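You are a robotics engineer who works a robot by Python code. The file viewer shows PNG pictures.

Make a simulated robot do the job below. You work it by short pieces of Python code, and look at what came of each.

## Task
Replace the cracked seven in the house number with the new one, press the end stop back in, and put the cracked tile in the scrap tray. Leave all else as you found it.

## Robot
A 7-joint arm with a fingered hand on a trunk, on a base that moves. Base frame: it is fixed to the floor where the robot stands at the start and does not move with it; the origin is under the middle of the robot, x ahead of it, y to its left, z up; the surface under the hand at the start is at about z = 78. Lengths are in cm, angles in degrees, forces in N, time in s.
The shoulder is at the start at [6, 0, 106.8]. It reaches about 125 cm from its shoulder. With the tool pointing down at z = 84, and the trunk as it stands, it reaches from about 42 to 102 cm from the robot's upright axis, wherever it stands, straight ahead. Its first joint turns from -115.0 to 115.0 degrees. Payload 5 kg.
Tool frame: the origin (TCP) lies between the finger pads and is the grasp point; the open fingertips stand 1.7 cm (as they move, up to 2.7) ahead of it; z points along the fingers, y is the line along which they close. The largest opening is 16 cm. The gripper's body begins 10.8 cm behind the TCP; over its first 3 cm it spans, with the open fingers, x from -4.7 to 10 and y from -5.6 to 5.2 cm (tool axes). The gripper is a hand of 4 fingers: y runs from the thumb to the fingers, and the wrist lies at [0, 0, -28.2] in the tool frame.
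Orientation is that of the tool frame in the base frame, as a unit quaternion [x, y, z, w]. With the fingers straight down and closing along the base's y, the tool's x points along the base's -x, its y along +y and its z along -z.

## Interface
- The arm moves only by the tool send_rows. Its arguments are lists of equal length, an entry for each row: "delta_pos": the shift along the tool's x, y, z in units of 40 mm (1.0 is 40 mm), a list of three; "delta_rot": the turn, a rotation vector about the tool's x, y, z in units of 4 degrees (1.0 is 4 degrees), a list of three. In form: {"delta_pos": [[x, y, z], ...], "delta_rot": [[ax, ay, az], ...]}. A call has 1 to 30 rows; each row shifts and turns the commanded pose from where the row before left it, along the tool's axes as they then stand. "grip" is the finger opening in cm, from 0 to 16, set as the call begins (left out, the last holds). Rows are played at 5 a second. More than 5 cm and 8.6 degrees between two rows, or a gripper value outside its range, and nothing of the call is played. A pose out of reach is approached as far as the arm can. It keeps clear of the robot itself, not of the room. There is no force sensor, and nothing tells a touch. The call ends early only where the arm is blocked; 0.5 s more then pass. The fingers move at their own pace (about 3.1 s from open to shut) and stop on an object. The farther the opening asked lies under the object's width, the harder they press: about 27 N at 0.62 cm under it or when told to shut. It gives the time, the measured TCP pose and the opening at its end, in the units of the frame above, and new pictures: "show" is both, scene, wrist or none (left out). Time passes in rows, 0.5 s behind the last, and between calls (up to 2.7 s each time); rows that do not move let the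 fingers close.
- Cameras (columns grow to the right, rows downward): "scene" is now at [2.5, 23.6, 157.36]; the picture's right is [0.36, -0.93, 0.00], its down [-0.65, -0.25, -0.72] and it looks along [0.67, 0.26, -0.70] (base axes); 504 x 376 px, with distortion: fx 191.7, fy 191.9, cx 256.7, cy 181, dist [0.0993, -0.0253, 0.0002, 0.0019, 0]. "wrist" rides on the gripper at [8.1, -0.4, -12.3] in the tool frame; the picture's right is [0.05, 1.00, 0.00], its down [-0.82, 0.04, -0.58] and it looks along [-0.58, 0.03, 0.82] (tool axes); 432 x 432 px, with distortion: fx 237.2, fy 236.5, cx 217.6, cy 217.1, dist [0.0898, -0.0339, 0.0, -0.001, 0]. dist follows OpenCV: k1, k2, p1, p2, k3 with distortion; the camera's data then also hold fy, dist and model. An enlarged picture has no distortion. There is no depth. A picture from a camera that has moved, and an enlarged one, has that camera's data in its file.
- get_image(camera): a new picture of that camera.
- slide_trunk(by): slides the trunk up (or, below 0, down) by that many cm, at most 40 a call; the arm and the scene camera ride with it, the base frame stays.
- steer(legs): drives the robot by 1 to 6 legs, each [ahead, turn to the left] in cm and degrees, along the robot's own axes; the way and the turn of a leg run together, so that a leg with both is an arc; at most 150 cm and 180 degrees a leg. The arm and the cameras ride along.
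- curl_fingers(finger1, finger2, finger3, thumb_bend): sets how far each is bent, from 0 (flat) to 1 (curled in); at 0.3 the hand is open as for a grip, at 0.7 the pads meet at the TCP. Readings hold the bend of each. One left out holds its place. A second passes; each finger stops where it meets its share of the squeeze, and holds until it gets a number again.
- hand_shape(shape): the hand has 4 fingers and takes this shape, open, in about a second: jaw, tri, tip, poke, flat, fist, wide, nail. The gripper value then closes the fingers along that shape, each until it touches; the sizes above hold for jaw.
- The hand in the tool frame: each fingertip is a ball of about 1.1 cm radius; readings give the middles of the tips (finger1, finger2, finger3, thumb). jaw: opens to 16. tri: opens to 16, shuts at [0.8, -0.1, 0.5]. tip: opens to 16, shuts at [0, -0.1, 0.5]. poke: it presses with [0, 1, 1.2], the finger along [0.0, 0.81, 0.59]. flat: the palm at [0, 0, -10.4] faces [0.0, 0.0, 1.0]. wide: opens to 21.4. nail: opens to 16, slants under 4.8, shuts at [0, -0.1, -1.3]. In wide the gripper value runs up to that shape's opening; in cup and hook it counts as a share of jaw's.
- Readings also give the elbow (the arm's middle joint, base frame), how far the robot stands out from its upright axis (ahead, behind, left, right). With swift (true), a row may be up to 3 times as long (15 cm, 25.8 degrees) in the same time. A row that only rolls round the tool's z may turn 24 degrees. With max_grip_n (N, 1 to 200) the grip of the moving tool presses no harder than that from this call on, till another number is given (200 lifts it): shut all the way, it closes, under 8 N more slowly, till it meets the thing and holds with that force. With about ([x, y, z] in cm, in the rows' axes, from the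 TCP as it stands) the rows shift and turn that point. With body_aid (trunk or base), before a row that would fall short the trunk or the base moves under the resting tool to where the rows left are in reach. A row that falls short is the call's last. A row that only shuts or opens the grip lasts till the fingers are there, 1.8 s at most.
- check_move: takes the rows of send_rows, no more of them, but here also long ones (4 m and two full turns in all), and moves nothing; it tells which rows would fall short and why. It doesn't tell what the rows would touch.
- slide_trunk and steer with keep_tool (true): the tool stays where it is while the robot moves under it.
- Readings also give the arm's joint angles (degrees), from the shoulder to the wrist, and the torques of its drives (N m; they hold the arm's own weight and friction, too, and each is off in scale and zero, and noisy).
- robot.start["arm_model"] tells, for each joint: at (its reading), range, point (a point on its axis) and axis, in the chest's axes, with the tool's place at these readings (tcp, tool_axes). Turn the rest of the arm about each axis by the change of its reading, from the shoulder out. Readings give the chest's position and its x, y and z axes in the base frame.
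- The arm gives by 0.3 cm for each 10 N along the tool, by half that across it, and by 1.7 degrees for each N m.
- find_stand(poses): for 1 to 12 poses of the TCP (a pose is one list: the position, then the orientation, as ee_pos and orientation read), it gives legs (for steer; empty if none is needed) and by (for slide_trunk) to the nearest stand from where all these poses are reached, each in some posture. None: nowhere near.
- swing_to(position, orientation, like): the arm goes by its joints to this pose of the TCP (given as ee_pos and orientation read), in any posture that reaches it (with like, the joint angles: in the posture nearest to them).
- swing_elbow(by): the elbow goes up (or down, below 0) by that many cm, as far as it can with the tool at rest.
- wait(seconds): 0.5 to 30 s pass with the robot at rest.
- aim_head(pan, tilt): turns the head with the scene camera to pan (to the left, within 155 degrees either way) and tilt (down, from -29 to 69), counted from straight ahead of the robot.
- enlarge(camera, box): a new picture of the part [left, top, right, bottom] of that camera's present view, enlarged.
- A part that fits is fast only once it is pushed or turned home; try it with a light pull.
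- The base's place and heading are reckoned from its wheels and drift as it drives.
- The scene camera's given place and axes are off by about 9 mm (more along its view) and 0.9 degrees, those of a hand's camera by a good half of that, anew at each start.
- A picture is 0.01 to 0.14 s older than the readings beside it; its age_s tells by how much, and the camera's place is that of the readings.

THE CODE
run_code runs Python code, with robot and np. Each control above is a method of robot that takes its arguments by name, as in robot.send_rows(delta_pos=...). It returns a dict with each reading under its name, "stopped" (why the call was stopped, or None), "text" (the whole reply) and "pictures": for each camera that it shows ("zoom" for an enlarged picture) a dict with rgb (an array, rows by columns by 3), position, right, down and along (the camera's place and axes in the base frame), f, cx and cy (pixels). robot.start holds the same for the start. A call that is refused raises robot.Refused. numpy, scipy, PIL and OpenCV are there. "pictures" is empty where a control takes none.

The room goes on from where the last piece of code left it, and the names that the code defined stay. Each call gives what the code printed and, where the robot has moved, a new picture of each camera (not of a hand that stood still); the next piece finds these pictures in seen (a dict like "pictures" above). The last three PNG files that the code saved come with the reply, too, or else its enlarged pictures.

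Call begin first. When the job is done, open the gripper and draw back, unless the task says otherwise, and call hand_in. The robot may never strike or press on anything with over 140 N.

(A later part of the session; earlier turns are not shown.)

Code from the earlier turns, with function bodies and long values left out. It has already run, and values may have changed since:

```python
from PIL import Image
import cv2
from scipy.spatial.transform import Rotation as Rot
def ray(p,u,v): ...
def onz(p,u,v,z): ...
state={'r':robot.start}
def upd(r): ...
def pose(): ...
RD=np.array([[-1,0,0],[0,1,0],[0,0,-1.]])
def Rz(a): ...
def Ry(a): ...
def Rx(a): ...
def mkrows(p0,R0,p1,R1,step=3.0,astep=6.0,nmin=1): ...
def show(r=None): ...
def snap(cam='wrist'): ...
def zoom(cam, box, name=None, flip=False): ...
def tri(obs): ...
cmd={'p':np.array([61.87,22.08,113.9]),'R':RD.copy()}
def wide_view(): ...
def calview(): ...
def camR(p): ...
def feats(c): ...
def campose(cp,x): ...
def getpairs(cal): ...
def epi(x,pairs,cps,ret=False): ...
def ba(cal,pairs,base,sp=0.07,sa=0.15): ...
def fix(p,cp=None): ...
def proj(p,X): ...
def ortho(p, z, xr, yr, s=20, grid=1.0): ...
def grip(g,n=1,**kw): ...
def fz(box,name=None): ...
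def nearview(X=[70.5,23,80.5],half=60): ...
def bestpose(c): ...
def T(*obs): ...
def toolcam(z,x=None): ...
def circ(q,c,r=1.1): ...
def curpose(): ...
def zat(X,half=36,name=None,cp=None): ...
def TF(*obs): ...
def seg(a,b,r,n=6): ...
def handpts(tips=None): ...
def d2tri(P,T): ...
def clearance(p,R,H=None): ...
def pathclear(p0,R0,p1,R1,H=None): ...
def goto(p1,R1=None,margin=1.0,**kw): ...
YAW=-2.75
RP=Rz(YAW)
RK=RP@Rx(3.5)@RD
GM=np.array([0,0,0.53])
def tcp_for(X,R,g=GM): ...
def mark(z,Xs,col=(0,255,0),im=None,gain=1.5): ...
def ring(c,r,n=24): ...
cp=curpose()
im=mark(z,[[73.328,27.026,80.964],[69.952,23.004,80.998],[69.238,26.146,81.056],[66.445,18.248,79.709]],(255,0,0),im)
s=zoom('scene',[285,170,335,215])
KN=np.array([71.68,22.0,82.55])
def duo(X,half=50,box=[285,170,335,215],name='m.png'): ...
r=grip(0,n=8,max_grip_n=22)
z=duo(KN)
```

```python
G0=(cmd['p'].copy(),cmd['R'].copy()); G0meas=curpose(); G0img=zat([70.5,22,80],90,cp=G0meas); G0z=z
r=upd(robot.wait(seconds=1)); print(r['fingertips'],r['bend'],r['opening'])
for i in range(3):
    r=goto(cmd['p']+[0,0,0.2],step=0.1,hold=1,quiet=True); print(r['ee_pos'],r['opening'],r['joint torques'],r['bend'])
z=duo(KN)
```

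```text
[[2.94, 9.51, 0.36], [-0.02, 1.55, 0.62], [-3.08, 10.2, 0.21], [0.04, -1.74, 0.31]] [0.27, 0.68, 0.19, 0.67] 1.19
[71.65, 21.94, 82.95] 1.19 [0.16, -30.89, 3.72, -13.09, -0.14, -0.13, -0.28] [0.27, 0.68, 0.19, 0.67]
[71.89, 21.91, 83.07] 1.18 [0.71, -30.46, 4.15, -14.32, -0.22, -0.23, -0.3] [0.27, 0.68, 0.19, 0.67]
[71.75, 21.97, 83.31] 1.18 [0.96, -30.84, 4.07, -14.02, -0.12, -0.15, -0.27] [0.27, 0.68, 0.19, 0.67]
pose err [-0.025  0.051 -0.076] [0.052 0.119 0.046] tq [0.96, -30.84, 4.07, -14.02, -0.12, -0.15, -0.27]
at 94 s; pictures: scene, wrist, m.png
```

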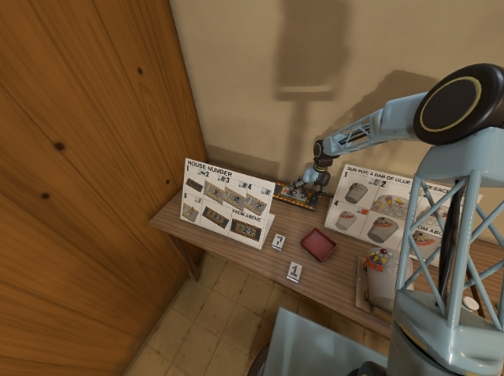

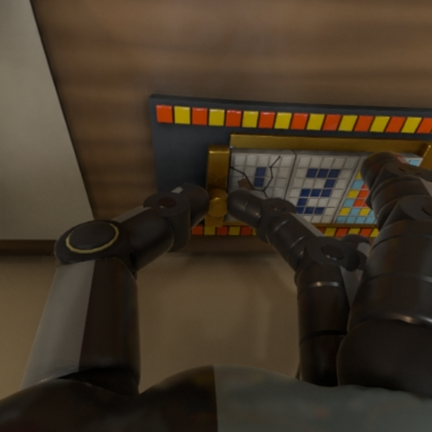

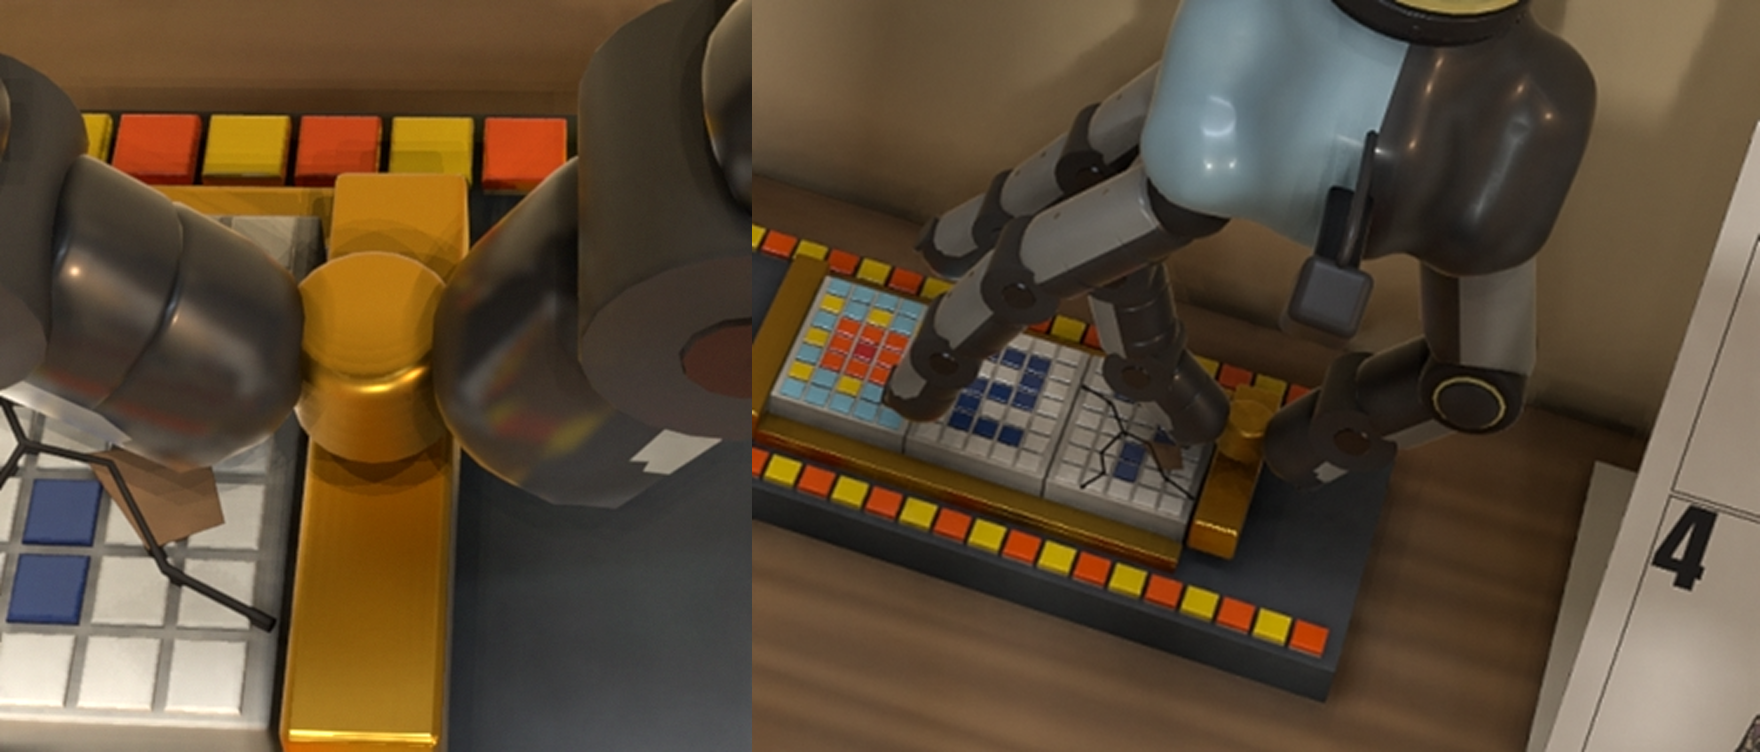

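```python
goto(cmd['p']+[0,0,1.0],step=0.2,hold=1)
goto(cmd['p']+[0,0,3.0],step=0.6,hold=1)
z=duo([70.5,22,80],50)
```

```text
clear [11.2  2.4  4.1 81.7] t 95.1 pos [71.65, 21.82, 84.17] rot [ 3.554  0.115 -2.637] open 1.12 J [-0.5, 40.3, 22.8, 99.0, -16.6, 43.0, -56.9] elbow [41.38, 1.92, 142.28]
clear [11.4  2.4  4.1 82.8] t 96.6 pos [71.69, 22.03, 87.4] rot [ 3.554  0.115 -2.637] open 1.14 J [0.2, 38.0, 23.8, 98.5, -15.5, 45.9, -57.6] elbow [39.91, 1.51, 143.53]
pose err [-0.102  0.064  0.002] [0.026 0.101 0.04 ] tq [0.76, -30.33, 4.03, -14.35, -0.11, -0.01, -0.25]
at 97 s; pictures: scene, wrist, m.png
```

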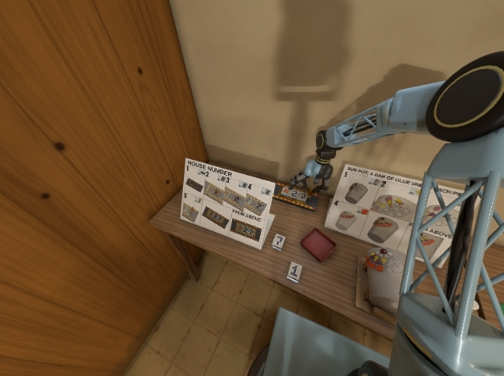

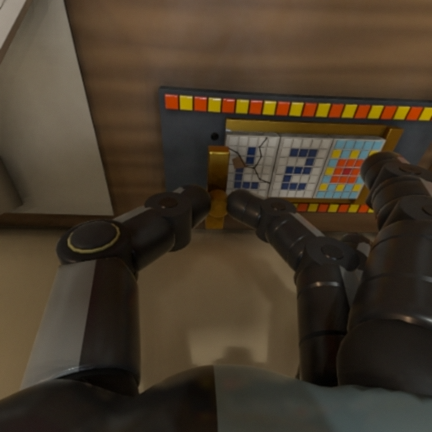

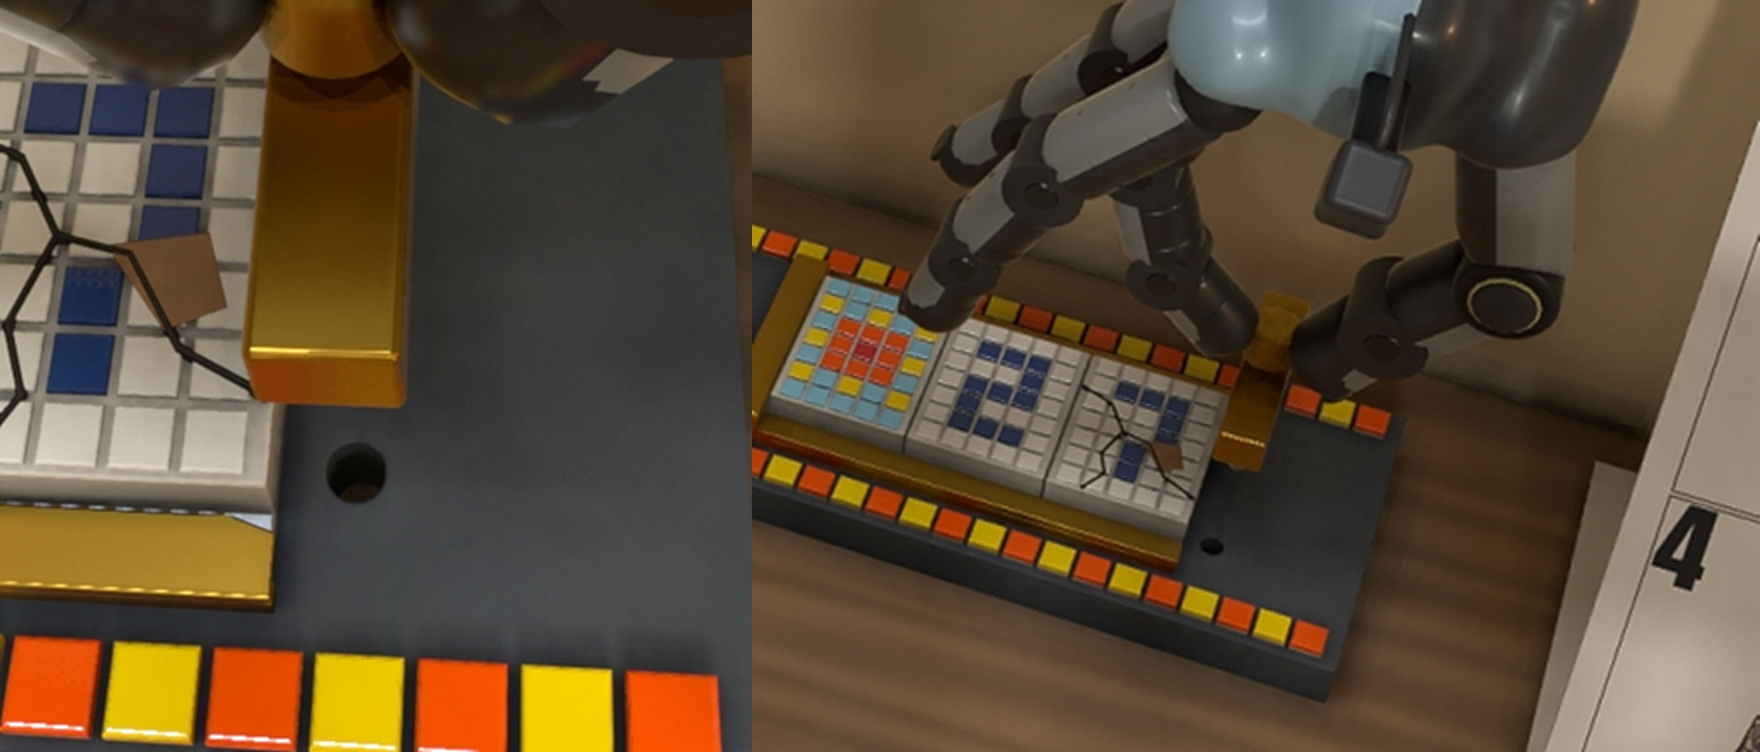

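```python
Himg=z
inhand0=zoom('wrist',[167,135,267,235])
goto([64,22,90],step=2)
Hv=zat([71.6,22.5,79.7],45)
Hv2=zat([71.6,22.5,79.7],45)
goto([56,20,92],Rz(-2.75)@RD,step=2)
goto([50,20,96],Ry(32)@RD,step=2,astep=4,hold=1)
def szoom(X,half=20,name=None):
    s=snap('scene'); u,v=proj(s,X)[0]
    return zoom('scene',[u-half*4/3,v-half,u+half*4/3,v+half],name)
s=szoom(cmd['p']+cmd['R']@[0,0,2.5],24)
Image.fromarray(np.hstack([cv2.resize(np.clip(Hv['rgb'][::-1,::-1]*1.4,0,255).astype(np.uint8),(752,752),interpolation=cv2.INTER_CUBIC),cv2.resize(s['rgb'],None,fx=2,fy=2,interpolation=cv2.INTER_CUBIC)])).save('m.png')
```

```text
clear [ 5.2  2.5  4.5 85.8] t 98.1 pos [63.99, 22.1, 90.04] rot [ 3.554  0.    -2.752] open 1.14 J [0.8, 29.8, 25.5, 109.7, -13.6, 42.4, -55.6] elbow [34.15, 1.25, 148.07]
clear [ 3.7  4.3 12.3 88.3] t 99.6 pos [55.99, 20.01, 92.02] rot [ 0.229  0.115 -2.864] open 1.14 J [0.5, 21.1, 26.0, 120.2, -13.4, 41.6, -53.1] elbow [27.86, 1.66, 151.98]
clear [ 4.  10.2  8.3 90.5] t 101.9 pos [50.12, 20.01, 95.98] rot [ 0.116 32.048  0.   ] open 1.14 J [5.0, 30.0, 30.3, 107.8, -1.2, 75.1, -63.7] elbow [34.41, -0.39, 148.13]
at 102 s; pictures: scene, wrist, m.png
```

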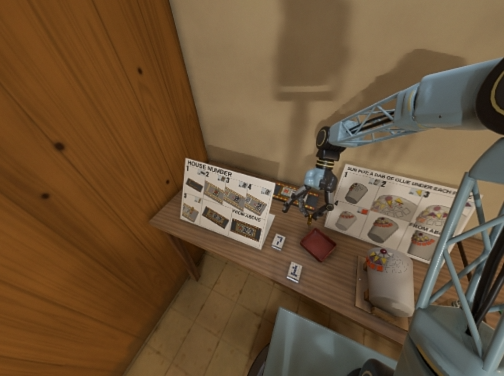

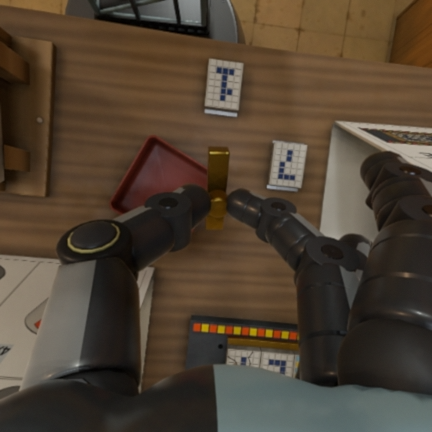

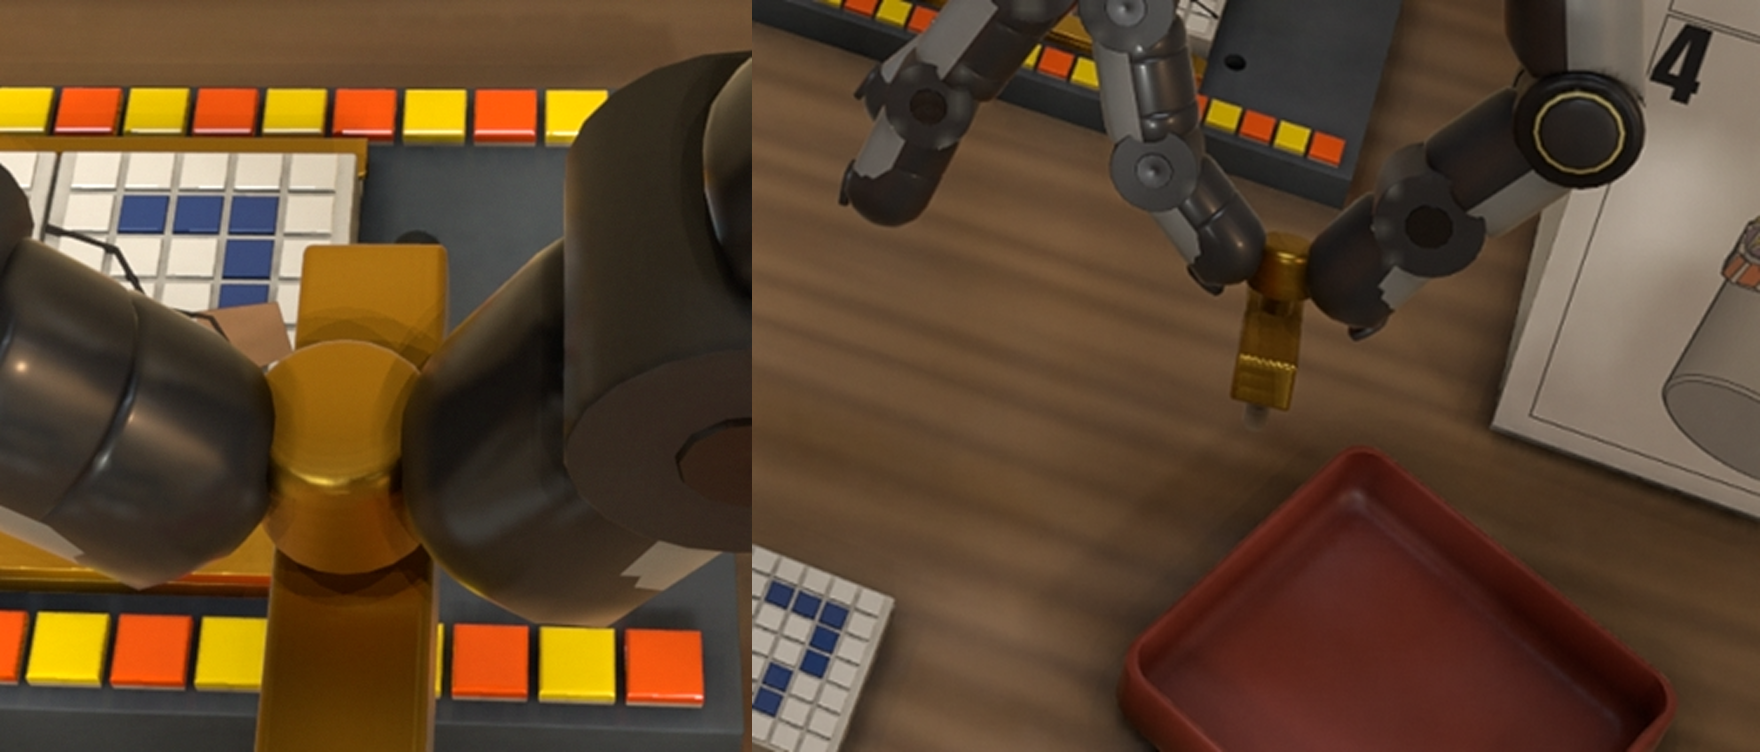

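```python
goto([48,20,112],Ry(32)@RD,step=3)
goto([42,20,128],Ry(40)@RD,check=True)
goto([42,20,128],Ry(40)@RD,step=3,hold=1)
s1=szoom(cmd['p']+cmd['R']@[0,0,2.5],20)
goto([42,20,128],Ry(40)@Rz(40)@RD,step=3,astep=5,hold=1)
s2=szoom(cmd['p']+cmd['R']@[0,0,2.5],24)
Image.fromarray(np.hstack([cv2.resize(np.clip(s['rgb']*1.3,0,255).astype(np.uint8),None,fx=2,fy=2,interpolation=cv2.INTER_CUBIC) for s in (s1,s2)])).save('m.png')
```

```text
clear [ 4.  11.7  8.4 93.9] t 103.5 pos [48.01, 20.04, 112.02] rot [ 0.232 31.796  0.   ] open 1.14 J [7.6, 17.8, 32.8, 102.5, 4.3, 91.3, -64.5] elbow [24.95, -0.23, 153.28]
clear [  7.7  22.2  10.4 109.9] every row is in reach
fingertips at the last pose, as now bent (base frame): [[39.5, 29.5, 129.7], [41.6, 21.5, 127.6], [44.2, 30.2, 126.0], [41.8, 18.4, 127.7]]
clear [  7.7  22.2  10.4 109.9] t 105.5 pos [42.02, 20.07, 128.15] rot [ 0.    40.133 -0.117] open 1.13 J [8.8, 10.1, 33.6, 94.1, 12.2, 113.9, -62.4] elbow [18.54, 0.55, 155.31]
clear [ 22.8  34.4  12.6 125. ] t 107.4 pos [42.04, 19.98, 128.06] rot [14.32  38.665 38.187] open 1.13 J [12.7, 10.7, 38.1, 94.0, 11.9, 113.7, -101.5] elbow [18.91, 0.13, 155.1]
at 107 s; pictures: scene, wrist
```

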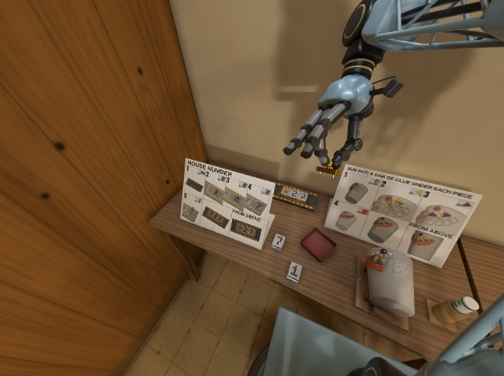

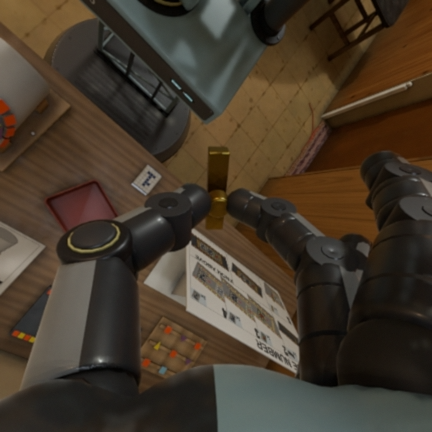

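View /workdir/runs/start0/m.png

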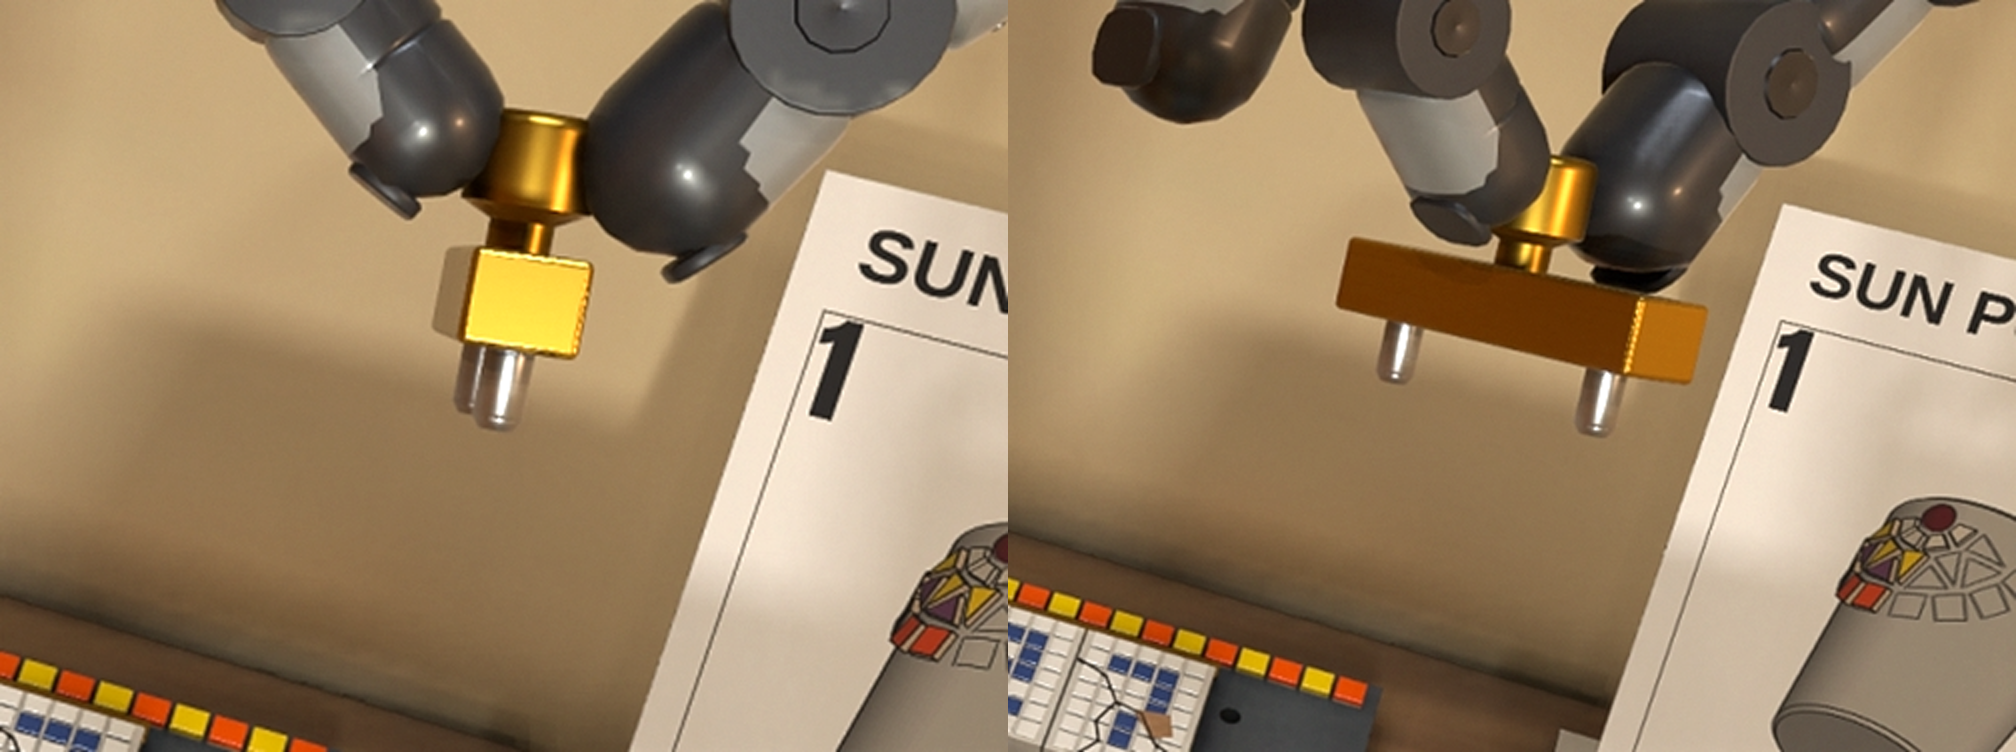

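```python
goto([46,20,122],Ry(25)@RD,step=3,astep=6)
goto([62,24,116],RK,step=3,astep=5)
goto([68,36,112],RK,step=3)
goto([68,38,92],RK,step=3,hold=2)
L1=zat([71,42,79],80)
goto([71,42,88],RK,step=2,hold=2)
L2=zat([71,42,79],90)
s=szoom([72,42,80],25)
Image.fromarray(np.hstack([ortho(L1,79.6,(64,80),(35,50),45),ortho(L2,79.6,(64,80),(35,50),45)])).save('m.png')
```

```text
clear [ 16.1  31.7  12.7 119.4] t 109.5 pos [45.98, 19.96, 122.05] rot [-0.115 25.294  0.231] open 1.13 J [8.8, 7.9, 33.4, 98.8, 6.1, 97.5, -65.4] elbow [16.67, 0.65, 155.69]
clear [ 11.5  18.   13.9 114.2] t 111.2 pos [62.12, 24.14, 116.14] rot [ 3.669  0.115 -2.866] open 1.11 J [6.6, 14.9, 34.4, 95.4, -5.4, 70.9, -58.7] elbow [22.23, 0.58, 154.0]
clear [ 11.3  18.    7.9 110.2] t 112.7 pos [68.11, 36.13, 112.03] rot [ 3.439  0.115 -2.752] open 1.11 J [-6.6, 29.0, 33.3, 81.6, -13.2, 72.0, -47.0] elbow [32.78, 5.69, 148.72]
clear [ 3.3 18.4  7.9 90.2] t 114.6 pos [67.86, 38.07, 92.2] rot [ 3.554  0.115 -2.866] open 1.11 J [-10.4, 38.7, 29.0, 91.9, -18.6, 52.5, -42.4] elbow [39.37, 8.32, 143.4]
clear [ 3.4 18.8  4.9 86.2] t 116.0 pos [70.93, 42.13, 88.1] rot [ 3.554  0.115 -2.866] open 1.11 J [-14.6, 45.8, 27.3, 84.2, -20.4, 53.1, -40.9] elbow [42.9, 11.63, 138.9]
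at 116 s; pictures: scene, wrist, m.png
```

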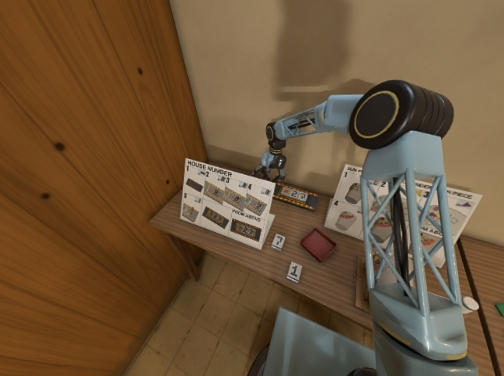

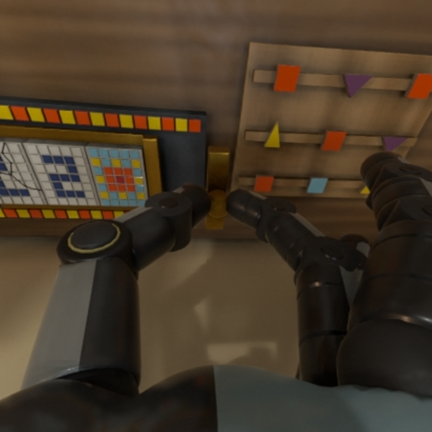

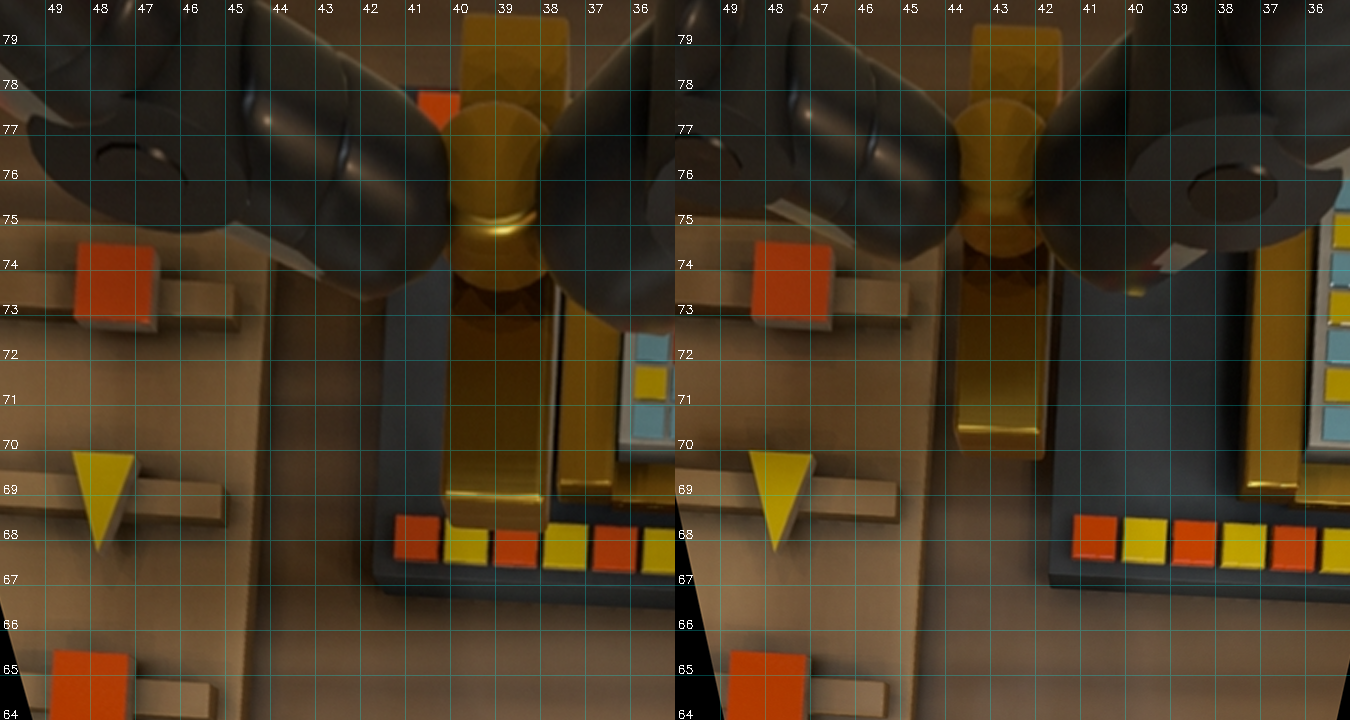

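```python
def rewarp(z,ref):
    # resample zoom z into the pixel grid of zoom ref (same camera frame)
    s=ref['f']/z['f']; M=np.array([[s,0,ref['cx']-s*z['cx']],[0,s,ref['cy']-s*z['cy']]])
    return cv2.warpAffine(z['rgb'],M,(432,432),flags=cv2.INTER_CUBIC)
now=zoom('wrist',[172,140,262,230])
a=rewarp(G0img,now); b=rewarp(inhand0,now); c=now['rgb']
def up(im,g=1.5,k=1.5): return cv2.resize(np.clip(im[::-1,::-1]*g,0,255).astype(np.uint8),None,fx=k,fy=k,interpolation=cv2.INTER_CUBIC)
Image.fromarray(np.hstack([up(a),up(b),up(c)])).save('m2.png')
```

```text
at 116 s; pictures: m2.png
```

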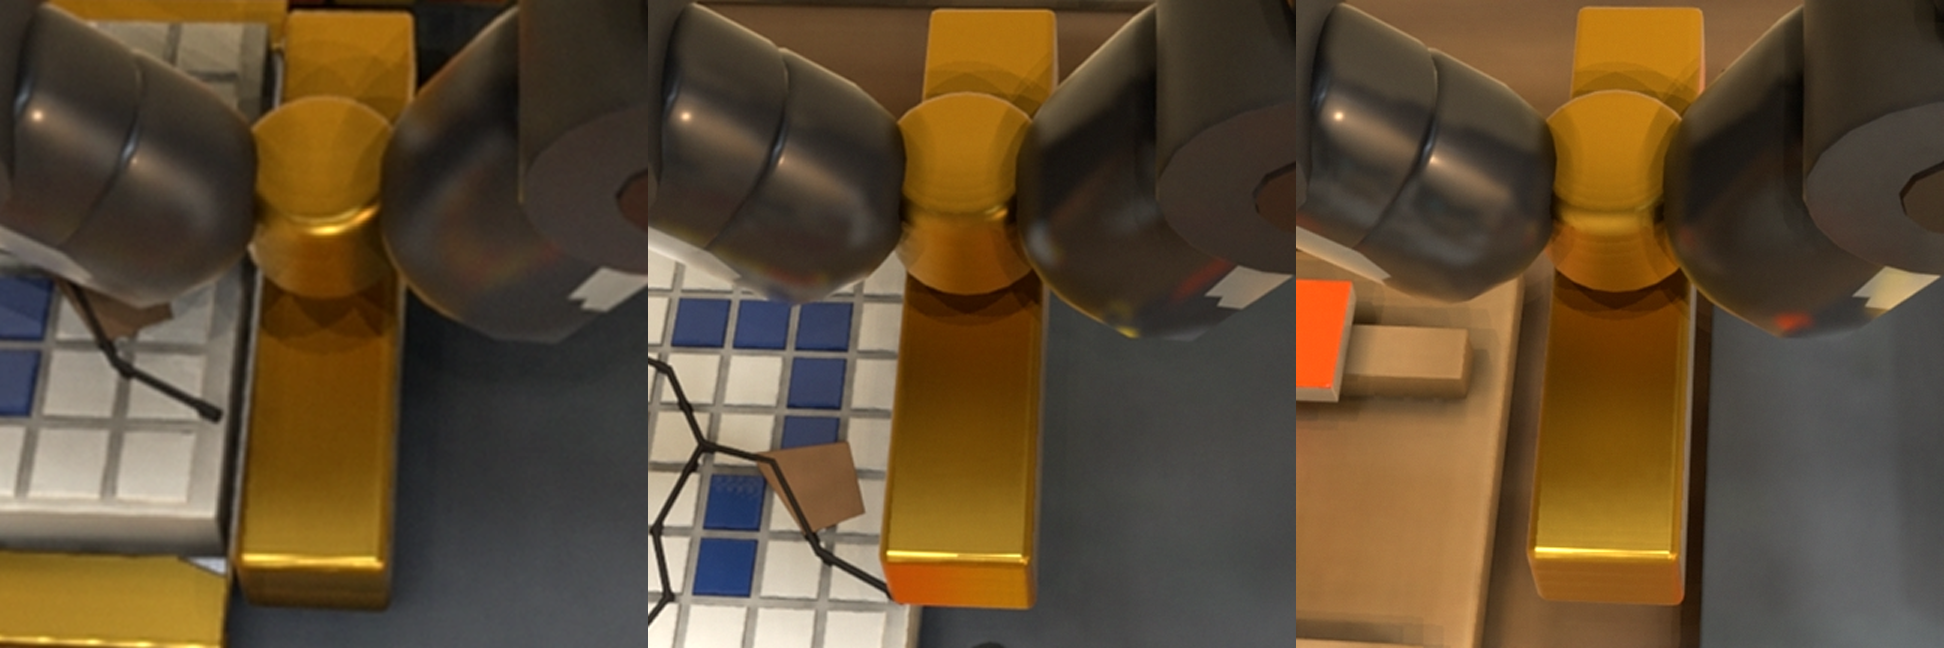

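```python
S_w=np.array([71.67,21.99,79.6])
S_t=G0meas[1].T@(S_w-G0meas[0]); S_R=RK.T@RP     # stop frame in the tool frame
print(S_t)
PIN_t=S_t+S_R@[0,0,-1.0]
RL=RP@Rx(7+3.5)@RD
PK=np.array([72.3,42.28,78.25])
def box(c,R,lo,hi,n=12):
    P=[]
    cs=[np.array([x,y,z]) for x in (lo[0],hi[0]) for y in (lo[1],hi[1]) for z in (lo[2],hi[2])]
    for i in range(8):
        for j in range(i+1,8):
            if (cs[i]!=cs[j]).sum()==1: P+=[cs[i]+(cs[j]-cs[i])*t for t in np.linspace(0,1,n)]
    return np.array(c)+np.array(P)@R.T
goto(tcp_for(PK+[0,0.35,3],RL,PIN_t),RL,step=1,astep=3)
goto(tcp_for(PK+[0,0.35,0.6],RL,PIN_t),RL,step=0.5,hold=2); print(state['r']['joint torques'])
cp=curpose(); print(cp[0]-cmd['p'])
z=zat([70.5,42,80],50,cp=cp)
im=mark(z,box(cp[0]+cp[1]@S_t,cp[1]@S_R,[-3.1,-.675,0],[3.1,.675,1.2]))
im=mark(z,[[x,41.68-0.048*(x-67.3),79.6] for x in np.arange(67.3,77,0.5)],(255,0,0),im)
Image.fromarray(up(im,1,2)).save('m3.png')
```

```text
[-0.07  -0.198  3.228]
clear [ 5.6 20.4  3.8 83.5] t 117.0 pos [72.09, 42.21, 85.52] rot [10.563 -0.115 -2.756] open 1.11 J [-9.9, 47.7, 30.1, 86.4, -18.1, 45.6, -44.8] elbow [44.5, 8.95, 137.65]
clear [ 5.9 20.   3.8 81.1] t 118.6 pos [72.09, 42.11, 82.97] rot [10.563 -0.23  -2.756] open 1.11 J [-10.3, 49.2, 29.3, 87.1, -18.7, 43.3, -44.6] elbow [45.07, 9.58, 136.7]
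[0.6, -33.97, 6.52, -13.6, -0.03, -0.37, -0.24]
[-0.111 -0.008 -0.073]
at 119 s; pictures: scene, wrist, m3.png
```

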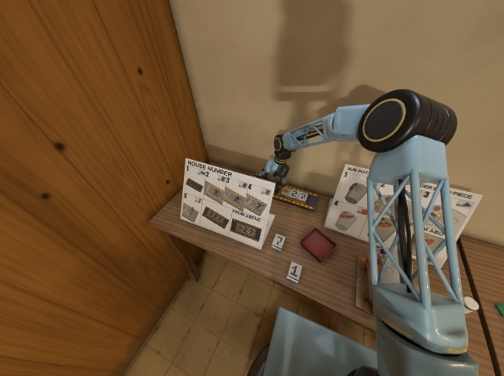

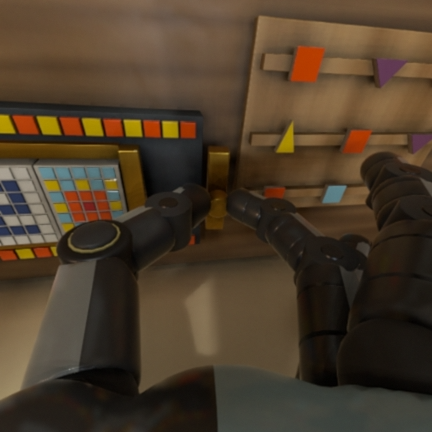

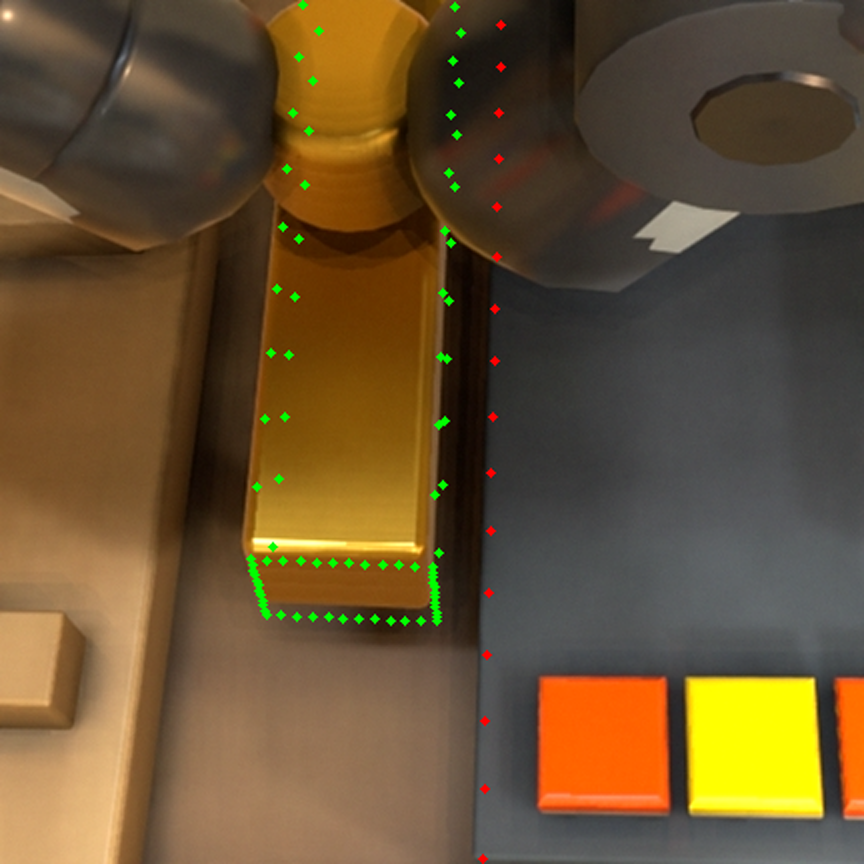

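```python
goto(tcp_for(PK+[0,0.05,0.35],RL,PIN_t),RL,step=0.15,hold=2); print(state['r']['joint torques'])
ims=[]
for dz in (0.2,0.05,-0.1):
    r=goto(tcp_for(PK+[0,0.02,dz],RL,PIN_t),RL,step=0.1,hold=2,quiet=True); cp=curpose(); print(dz,cp[0]-cmd['p'],r['joint torques'])
    z=zoom('wrist',[172,140,262,230]); ims.append(up(z['rgb']))
Image.fromarray(np.hstack(ims)).save('m.png')
```

```text
clear [ 5.9 19.7  3.8 80.8] t 119.7 pos [72.04, 41.95, 82.84] rot [10.563 -0.23  -2.756] open 1.11 J [-10.1, 49.2, 29.3, 87.3, -18.8, 43.1, -44.7] elbow [44.94, 9.43, 136.58]
[0.74, -34.19, 6.17, -14.09, 0.01, -0.28, -0.28]
0.2 [-0.138  0.08   0.015] [0.72, -34.24, 6.97, -13.85, 0.04, -0.36, -0.26]
0.05 [-0.113  0.054 -0.013] [0.5, -34.39, 6.13, -14.08, -0.06, -0.34, -0.28]
-0.1 [-0.132 -0.008 -0.029] [0.34, -33.97, 6.03, -14.57, -0.03, -0.29, -0.25]
at 122 s; pictures: scene, wrist, m.png
```

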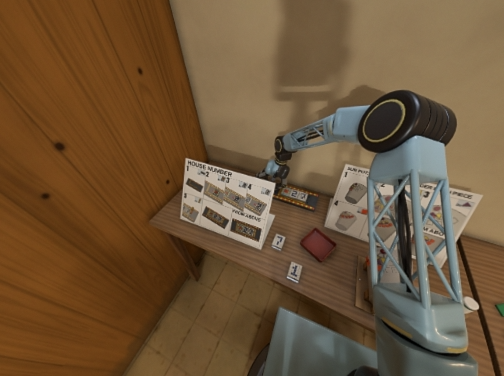

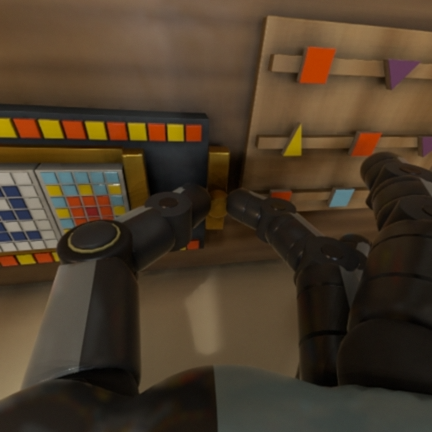

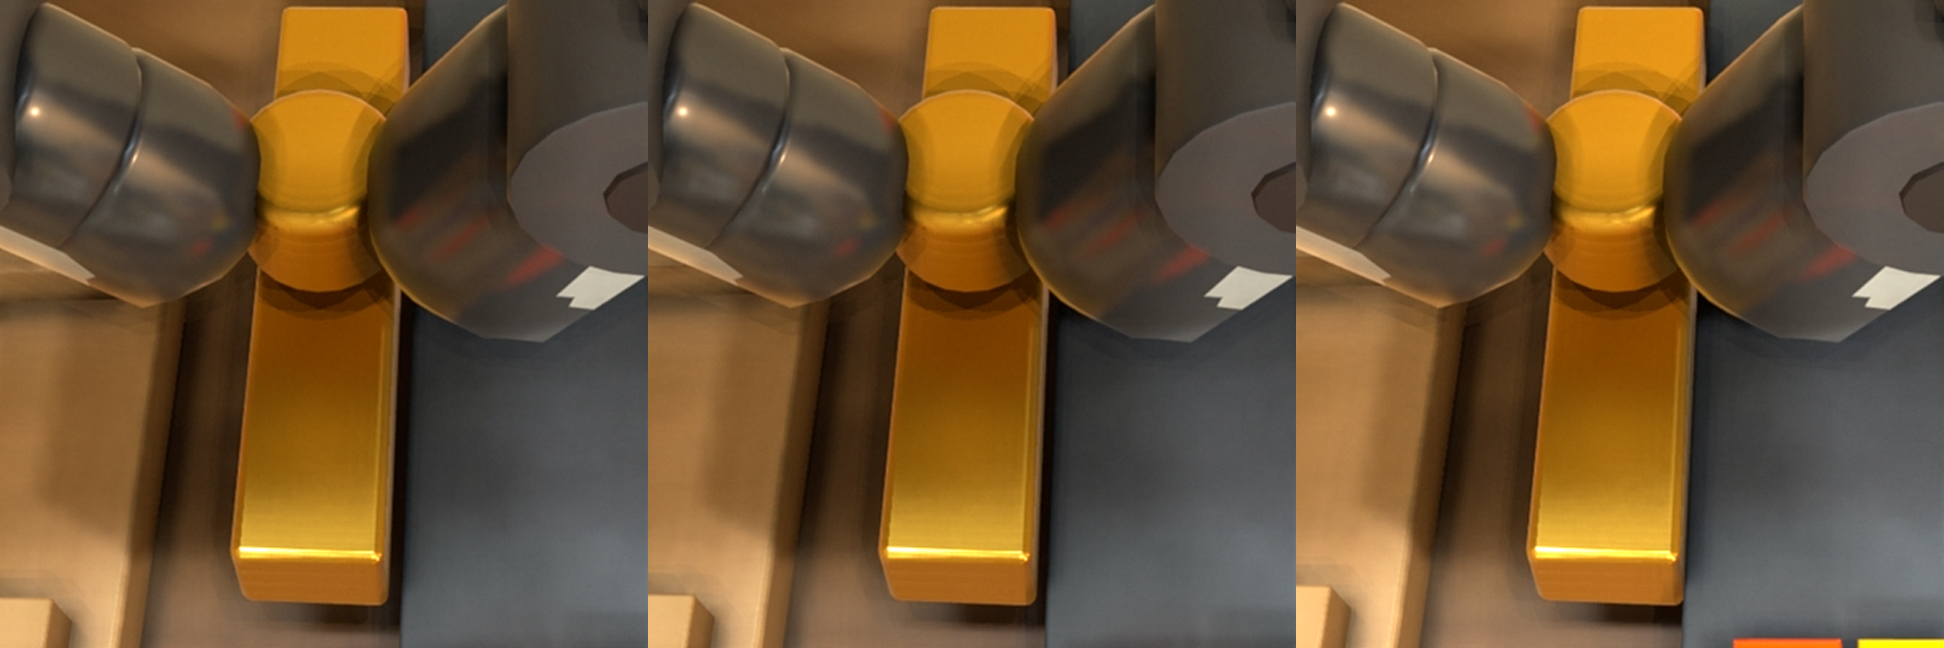

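```python
AM=robot.start['arm_model']
def jac(q):
    # position Jacobian (m/rad) in chest axes from the arm model
    Rr=np.eye(3); t=np.zeros(3); ax=[];pt=[]
    for i in range(7):
        a=Rr@np.array(AM['axis'][i]); p=Rr@np.array(AM['point'][i])+t; ax.append(a); pt.append(p)
        Q=Rot.from_rotvec(a/np.linalg.norm(a)*np.radians(q[i]-AM['at'][i])).as_matrix(); Rr=Q@Rr; t=Q@(t-p)+p
    e=Rr@np.array(AM['tcp'])+t
    return np.array([np.cross(a,e-p)/100 for a,p in zip(ax,pt)]).T
def tq(n=4):
    return np.mean([upd(robot.wait(seconds=0.5))['joint torques'] for _ in range(n)],0)
def force(dt):
    J=jac(state['r']['joint angles']); w=np.array([1,1,1,1,3,3,3.])
    return -np.linalg.lstsq(J.T*w[:,None],dt*w,rcond=None)[0]
T0=tq(); print(T0); ims=[]
for dz in (-0.2,-0.3,-0.4):
    r=goto(tcp_for(PK+[0,0.04,dz],RL,PIN_t),RL,step=0.1,hold=2,quiet=True); cp=curpose(); t=tq(3); f=force(t-T0); print(dz,cp[0]-cmd['p'],t,f)
    z=zoom('wrist',[172,140,262,230]); ims.append(up(z['rgb']))
    if f[2]>1.5: break
Image.fromarray(np.hstack(ims)).save('m.png')
```

```text
[  0.65  -33.983   6.2   -14.087   0.003  -0.345  -0.273]
-0.2 [-0.123 -0.008  0.013] [  0.633 -34.04    6.333 -13.953  -0.02   -0.303  -0.253] [ 0.185  0.073 -0.126]
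-0.3 [-0.068 -0.058 -0.001] [  0.81  -34.23    6.037 -13.91   -0.083  -0.287  -0.293] [ 0.082  0.398 -0.267]
-0.4 [-0.064 -0.046  0.072] [  0.603 -33.58    6.137 -13.737  -0.053  -0.31   -0.303] [0.082 0.029 0.578]
at 131 s; pictures: scene, wrist, m.png
```

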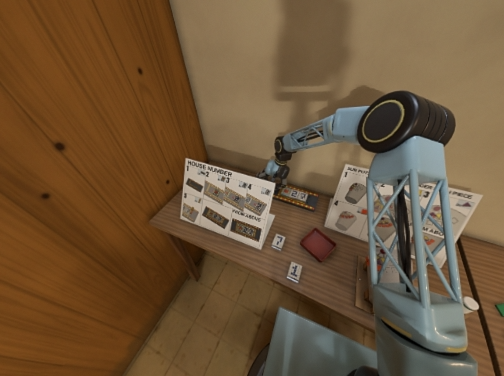

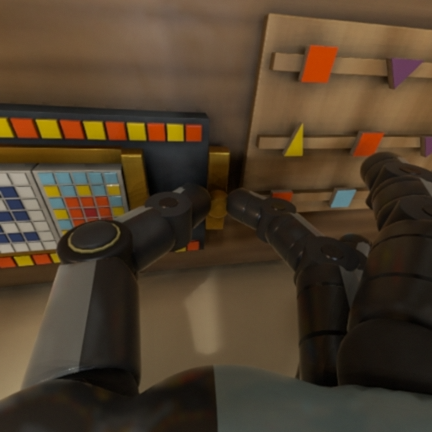

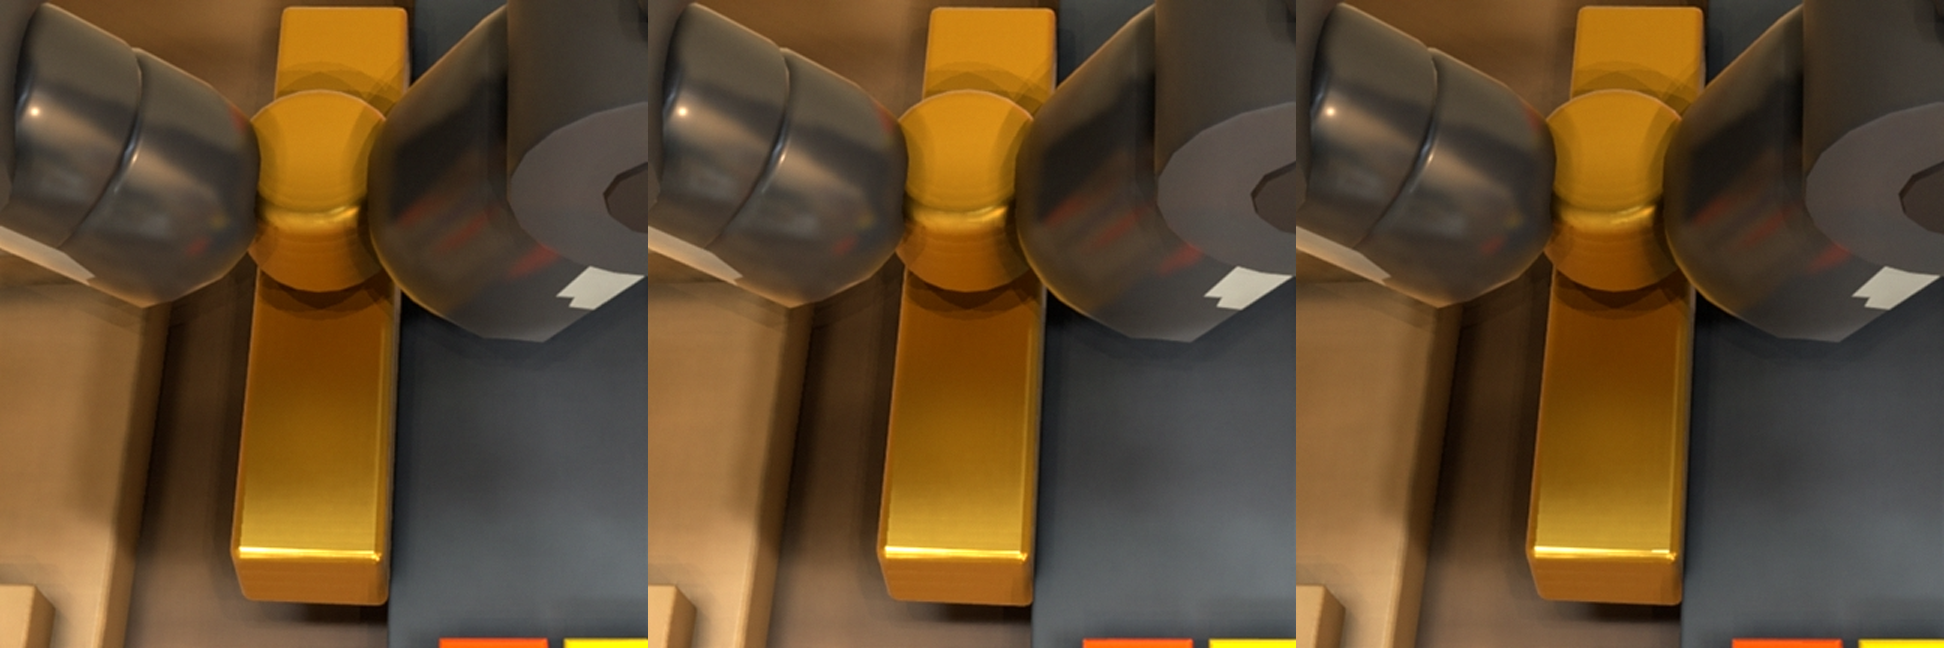

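```python
ims=[]
for dz in (-0.5,-0.6):
    r=goto(tcp_for(PK+[0,0.04,dz],RL,PIN_t),RL,step=0.1,hold=2,quiet=True); cp=curpose(); t=tq(3); f=force(t-T0); print(dz,cp[0]-cmd['p'],t,f)
    z=zoom('wrist',[172,140,262,230]); ims.append(up(z['rgb']))
    if f[2]>1.5: break
Image.fromarray(np.hstack(ims)).save('m.png')
```

```text
-0.5 [-0.096 -0.066  0.133] [  0.143 -31.883   5.603 -12.217  -0.053  -0.123  -0.28 ] [0.771 0.037 2.949]
at 133 s; pictures: scene, wrist, m.png
```

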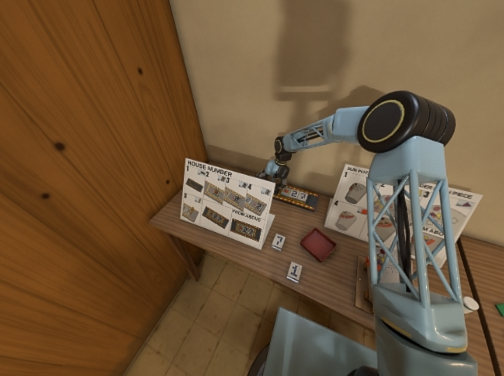

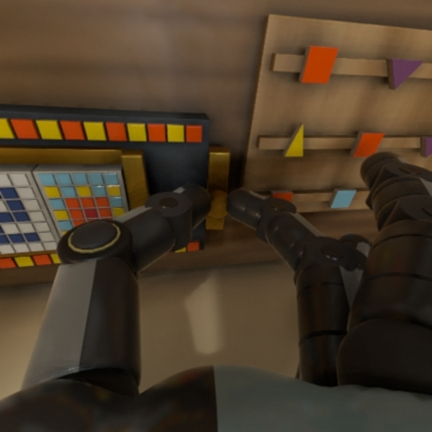

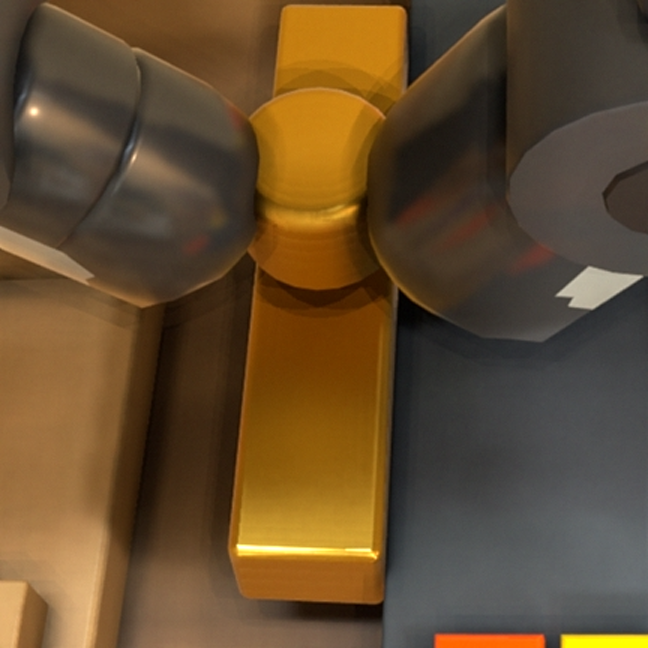

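```python
goto(tcp_for(PK+[0,0.06,-0.39],RL,PIN_t),RL,step=0.1,hold=2)
PARK=(cmd['p'].copy(),cmd['R'].copy()); PARKm=curpose(); PARKimg=zat([71,42,80],90,cp=PARKm)
ims=[]
for g in (1.7,2.6):
    grip(g,n=4); z=zoom('wrist',[172,140,262,230]); ims.append(up(z['rgb']))
upd(robot.wait(seconds=2)); z=zoom('wrist',[172,140,262,230]); ims.append(up(z['rgb']))
Image.fromarray(np.hstack(ims)).save('m.png')
```

```text
clear [ 5.7 19.5  3.8 80. ] t 134.3 pos [72.15, 41.76, 82.13] rot [10.677 -0.23  -2.87 ] open 1.07 J [-10.2, 49.7, 29.1, 87.3, -18.9, 42.6, -44.7] elbow [45.34, 9.15, 136.06]
open 1.77 tips [[3.03, 12.3, -1.33], [-0.06, 1.79, 0.66], [-2.88, 12.09, -1.16], [0.03, -2.13, 0.41]] bend [0.02, 0.66, 0.04, 0.66]
open 2.55 tips [[3.07, 12.23, -1.29], [-0.07, 2.25, 0.68], [-3.09, 12.4, -1.41], [0.02, -2.56, 0.38]] bend [0.03, 0.64, 0.02, 0.64]
at 139 s; pictures: scene, wrist, m.png
```

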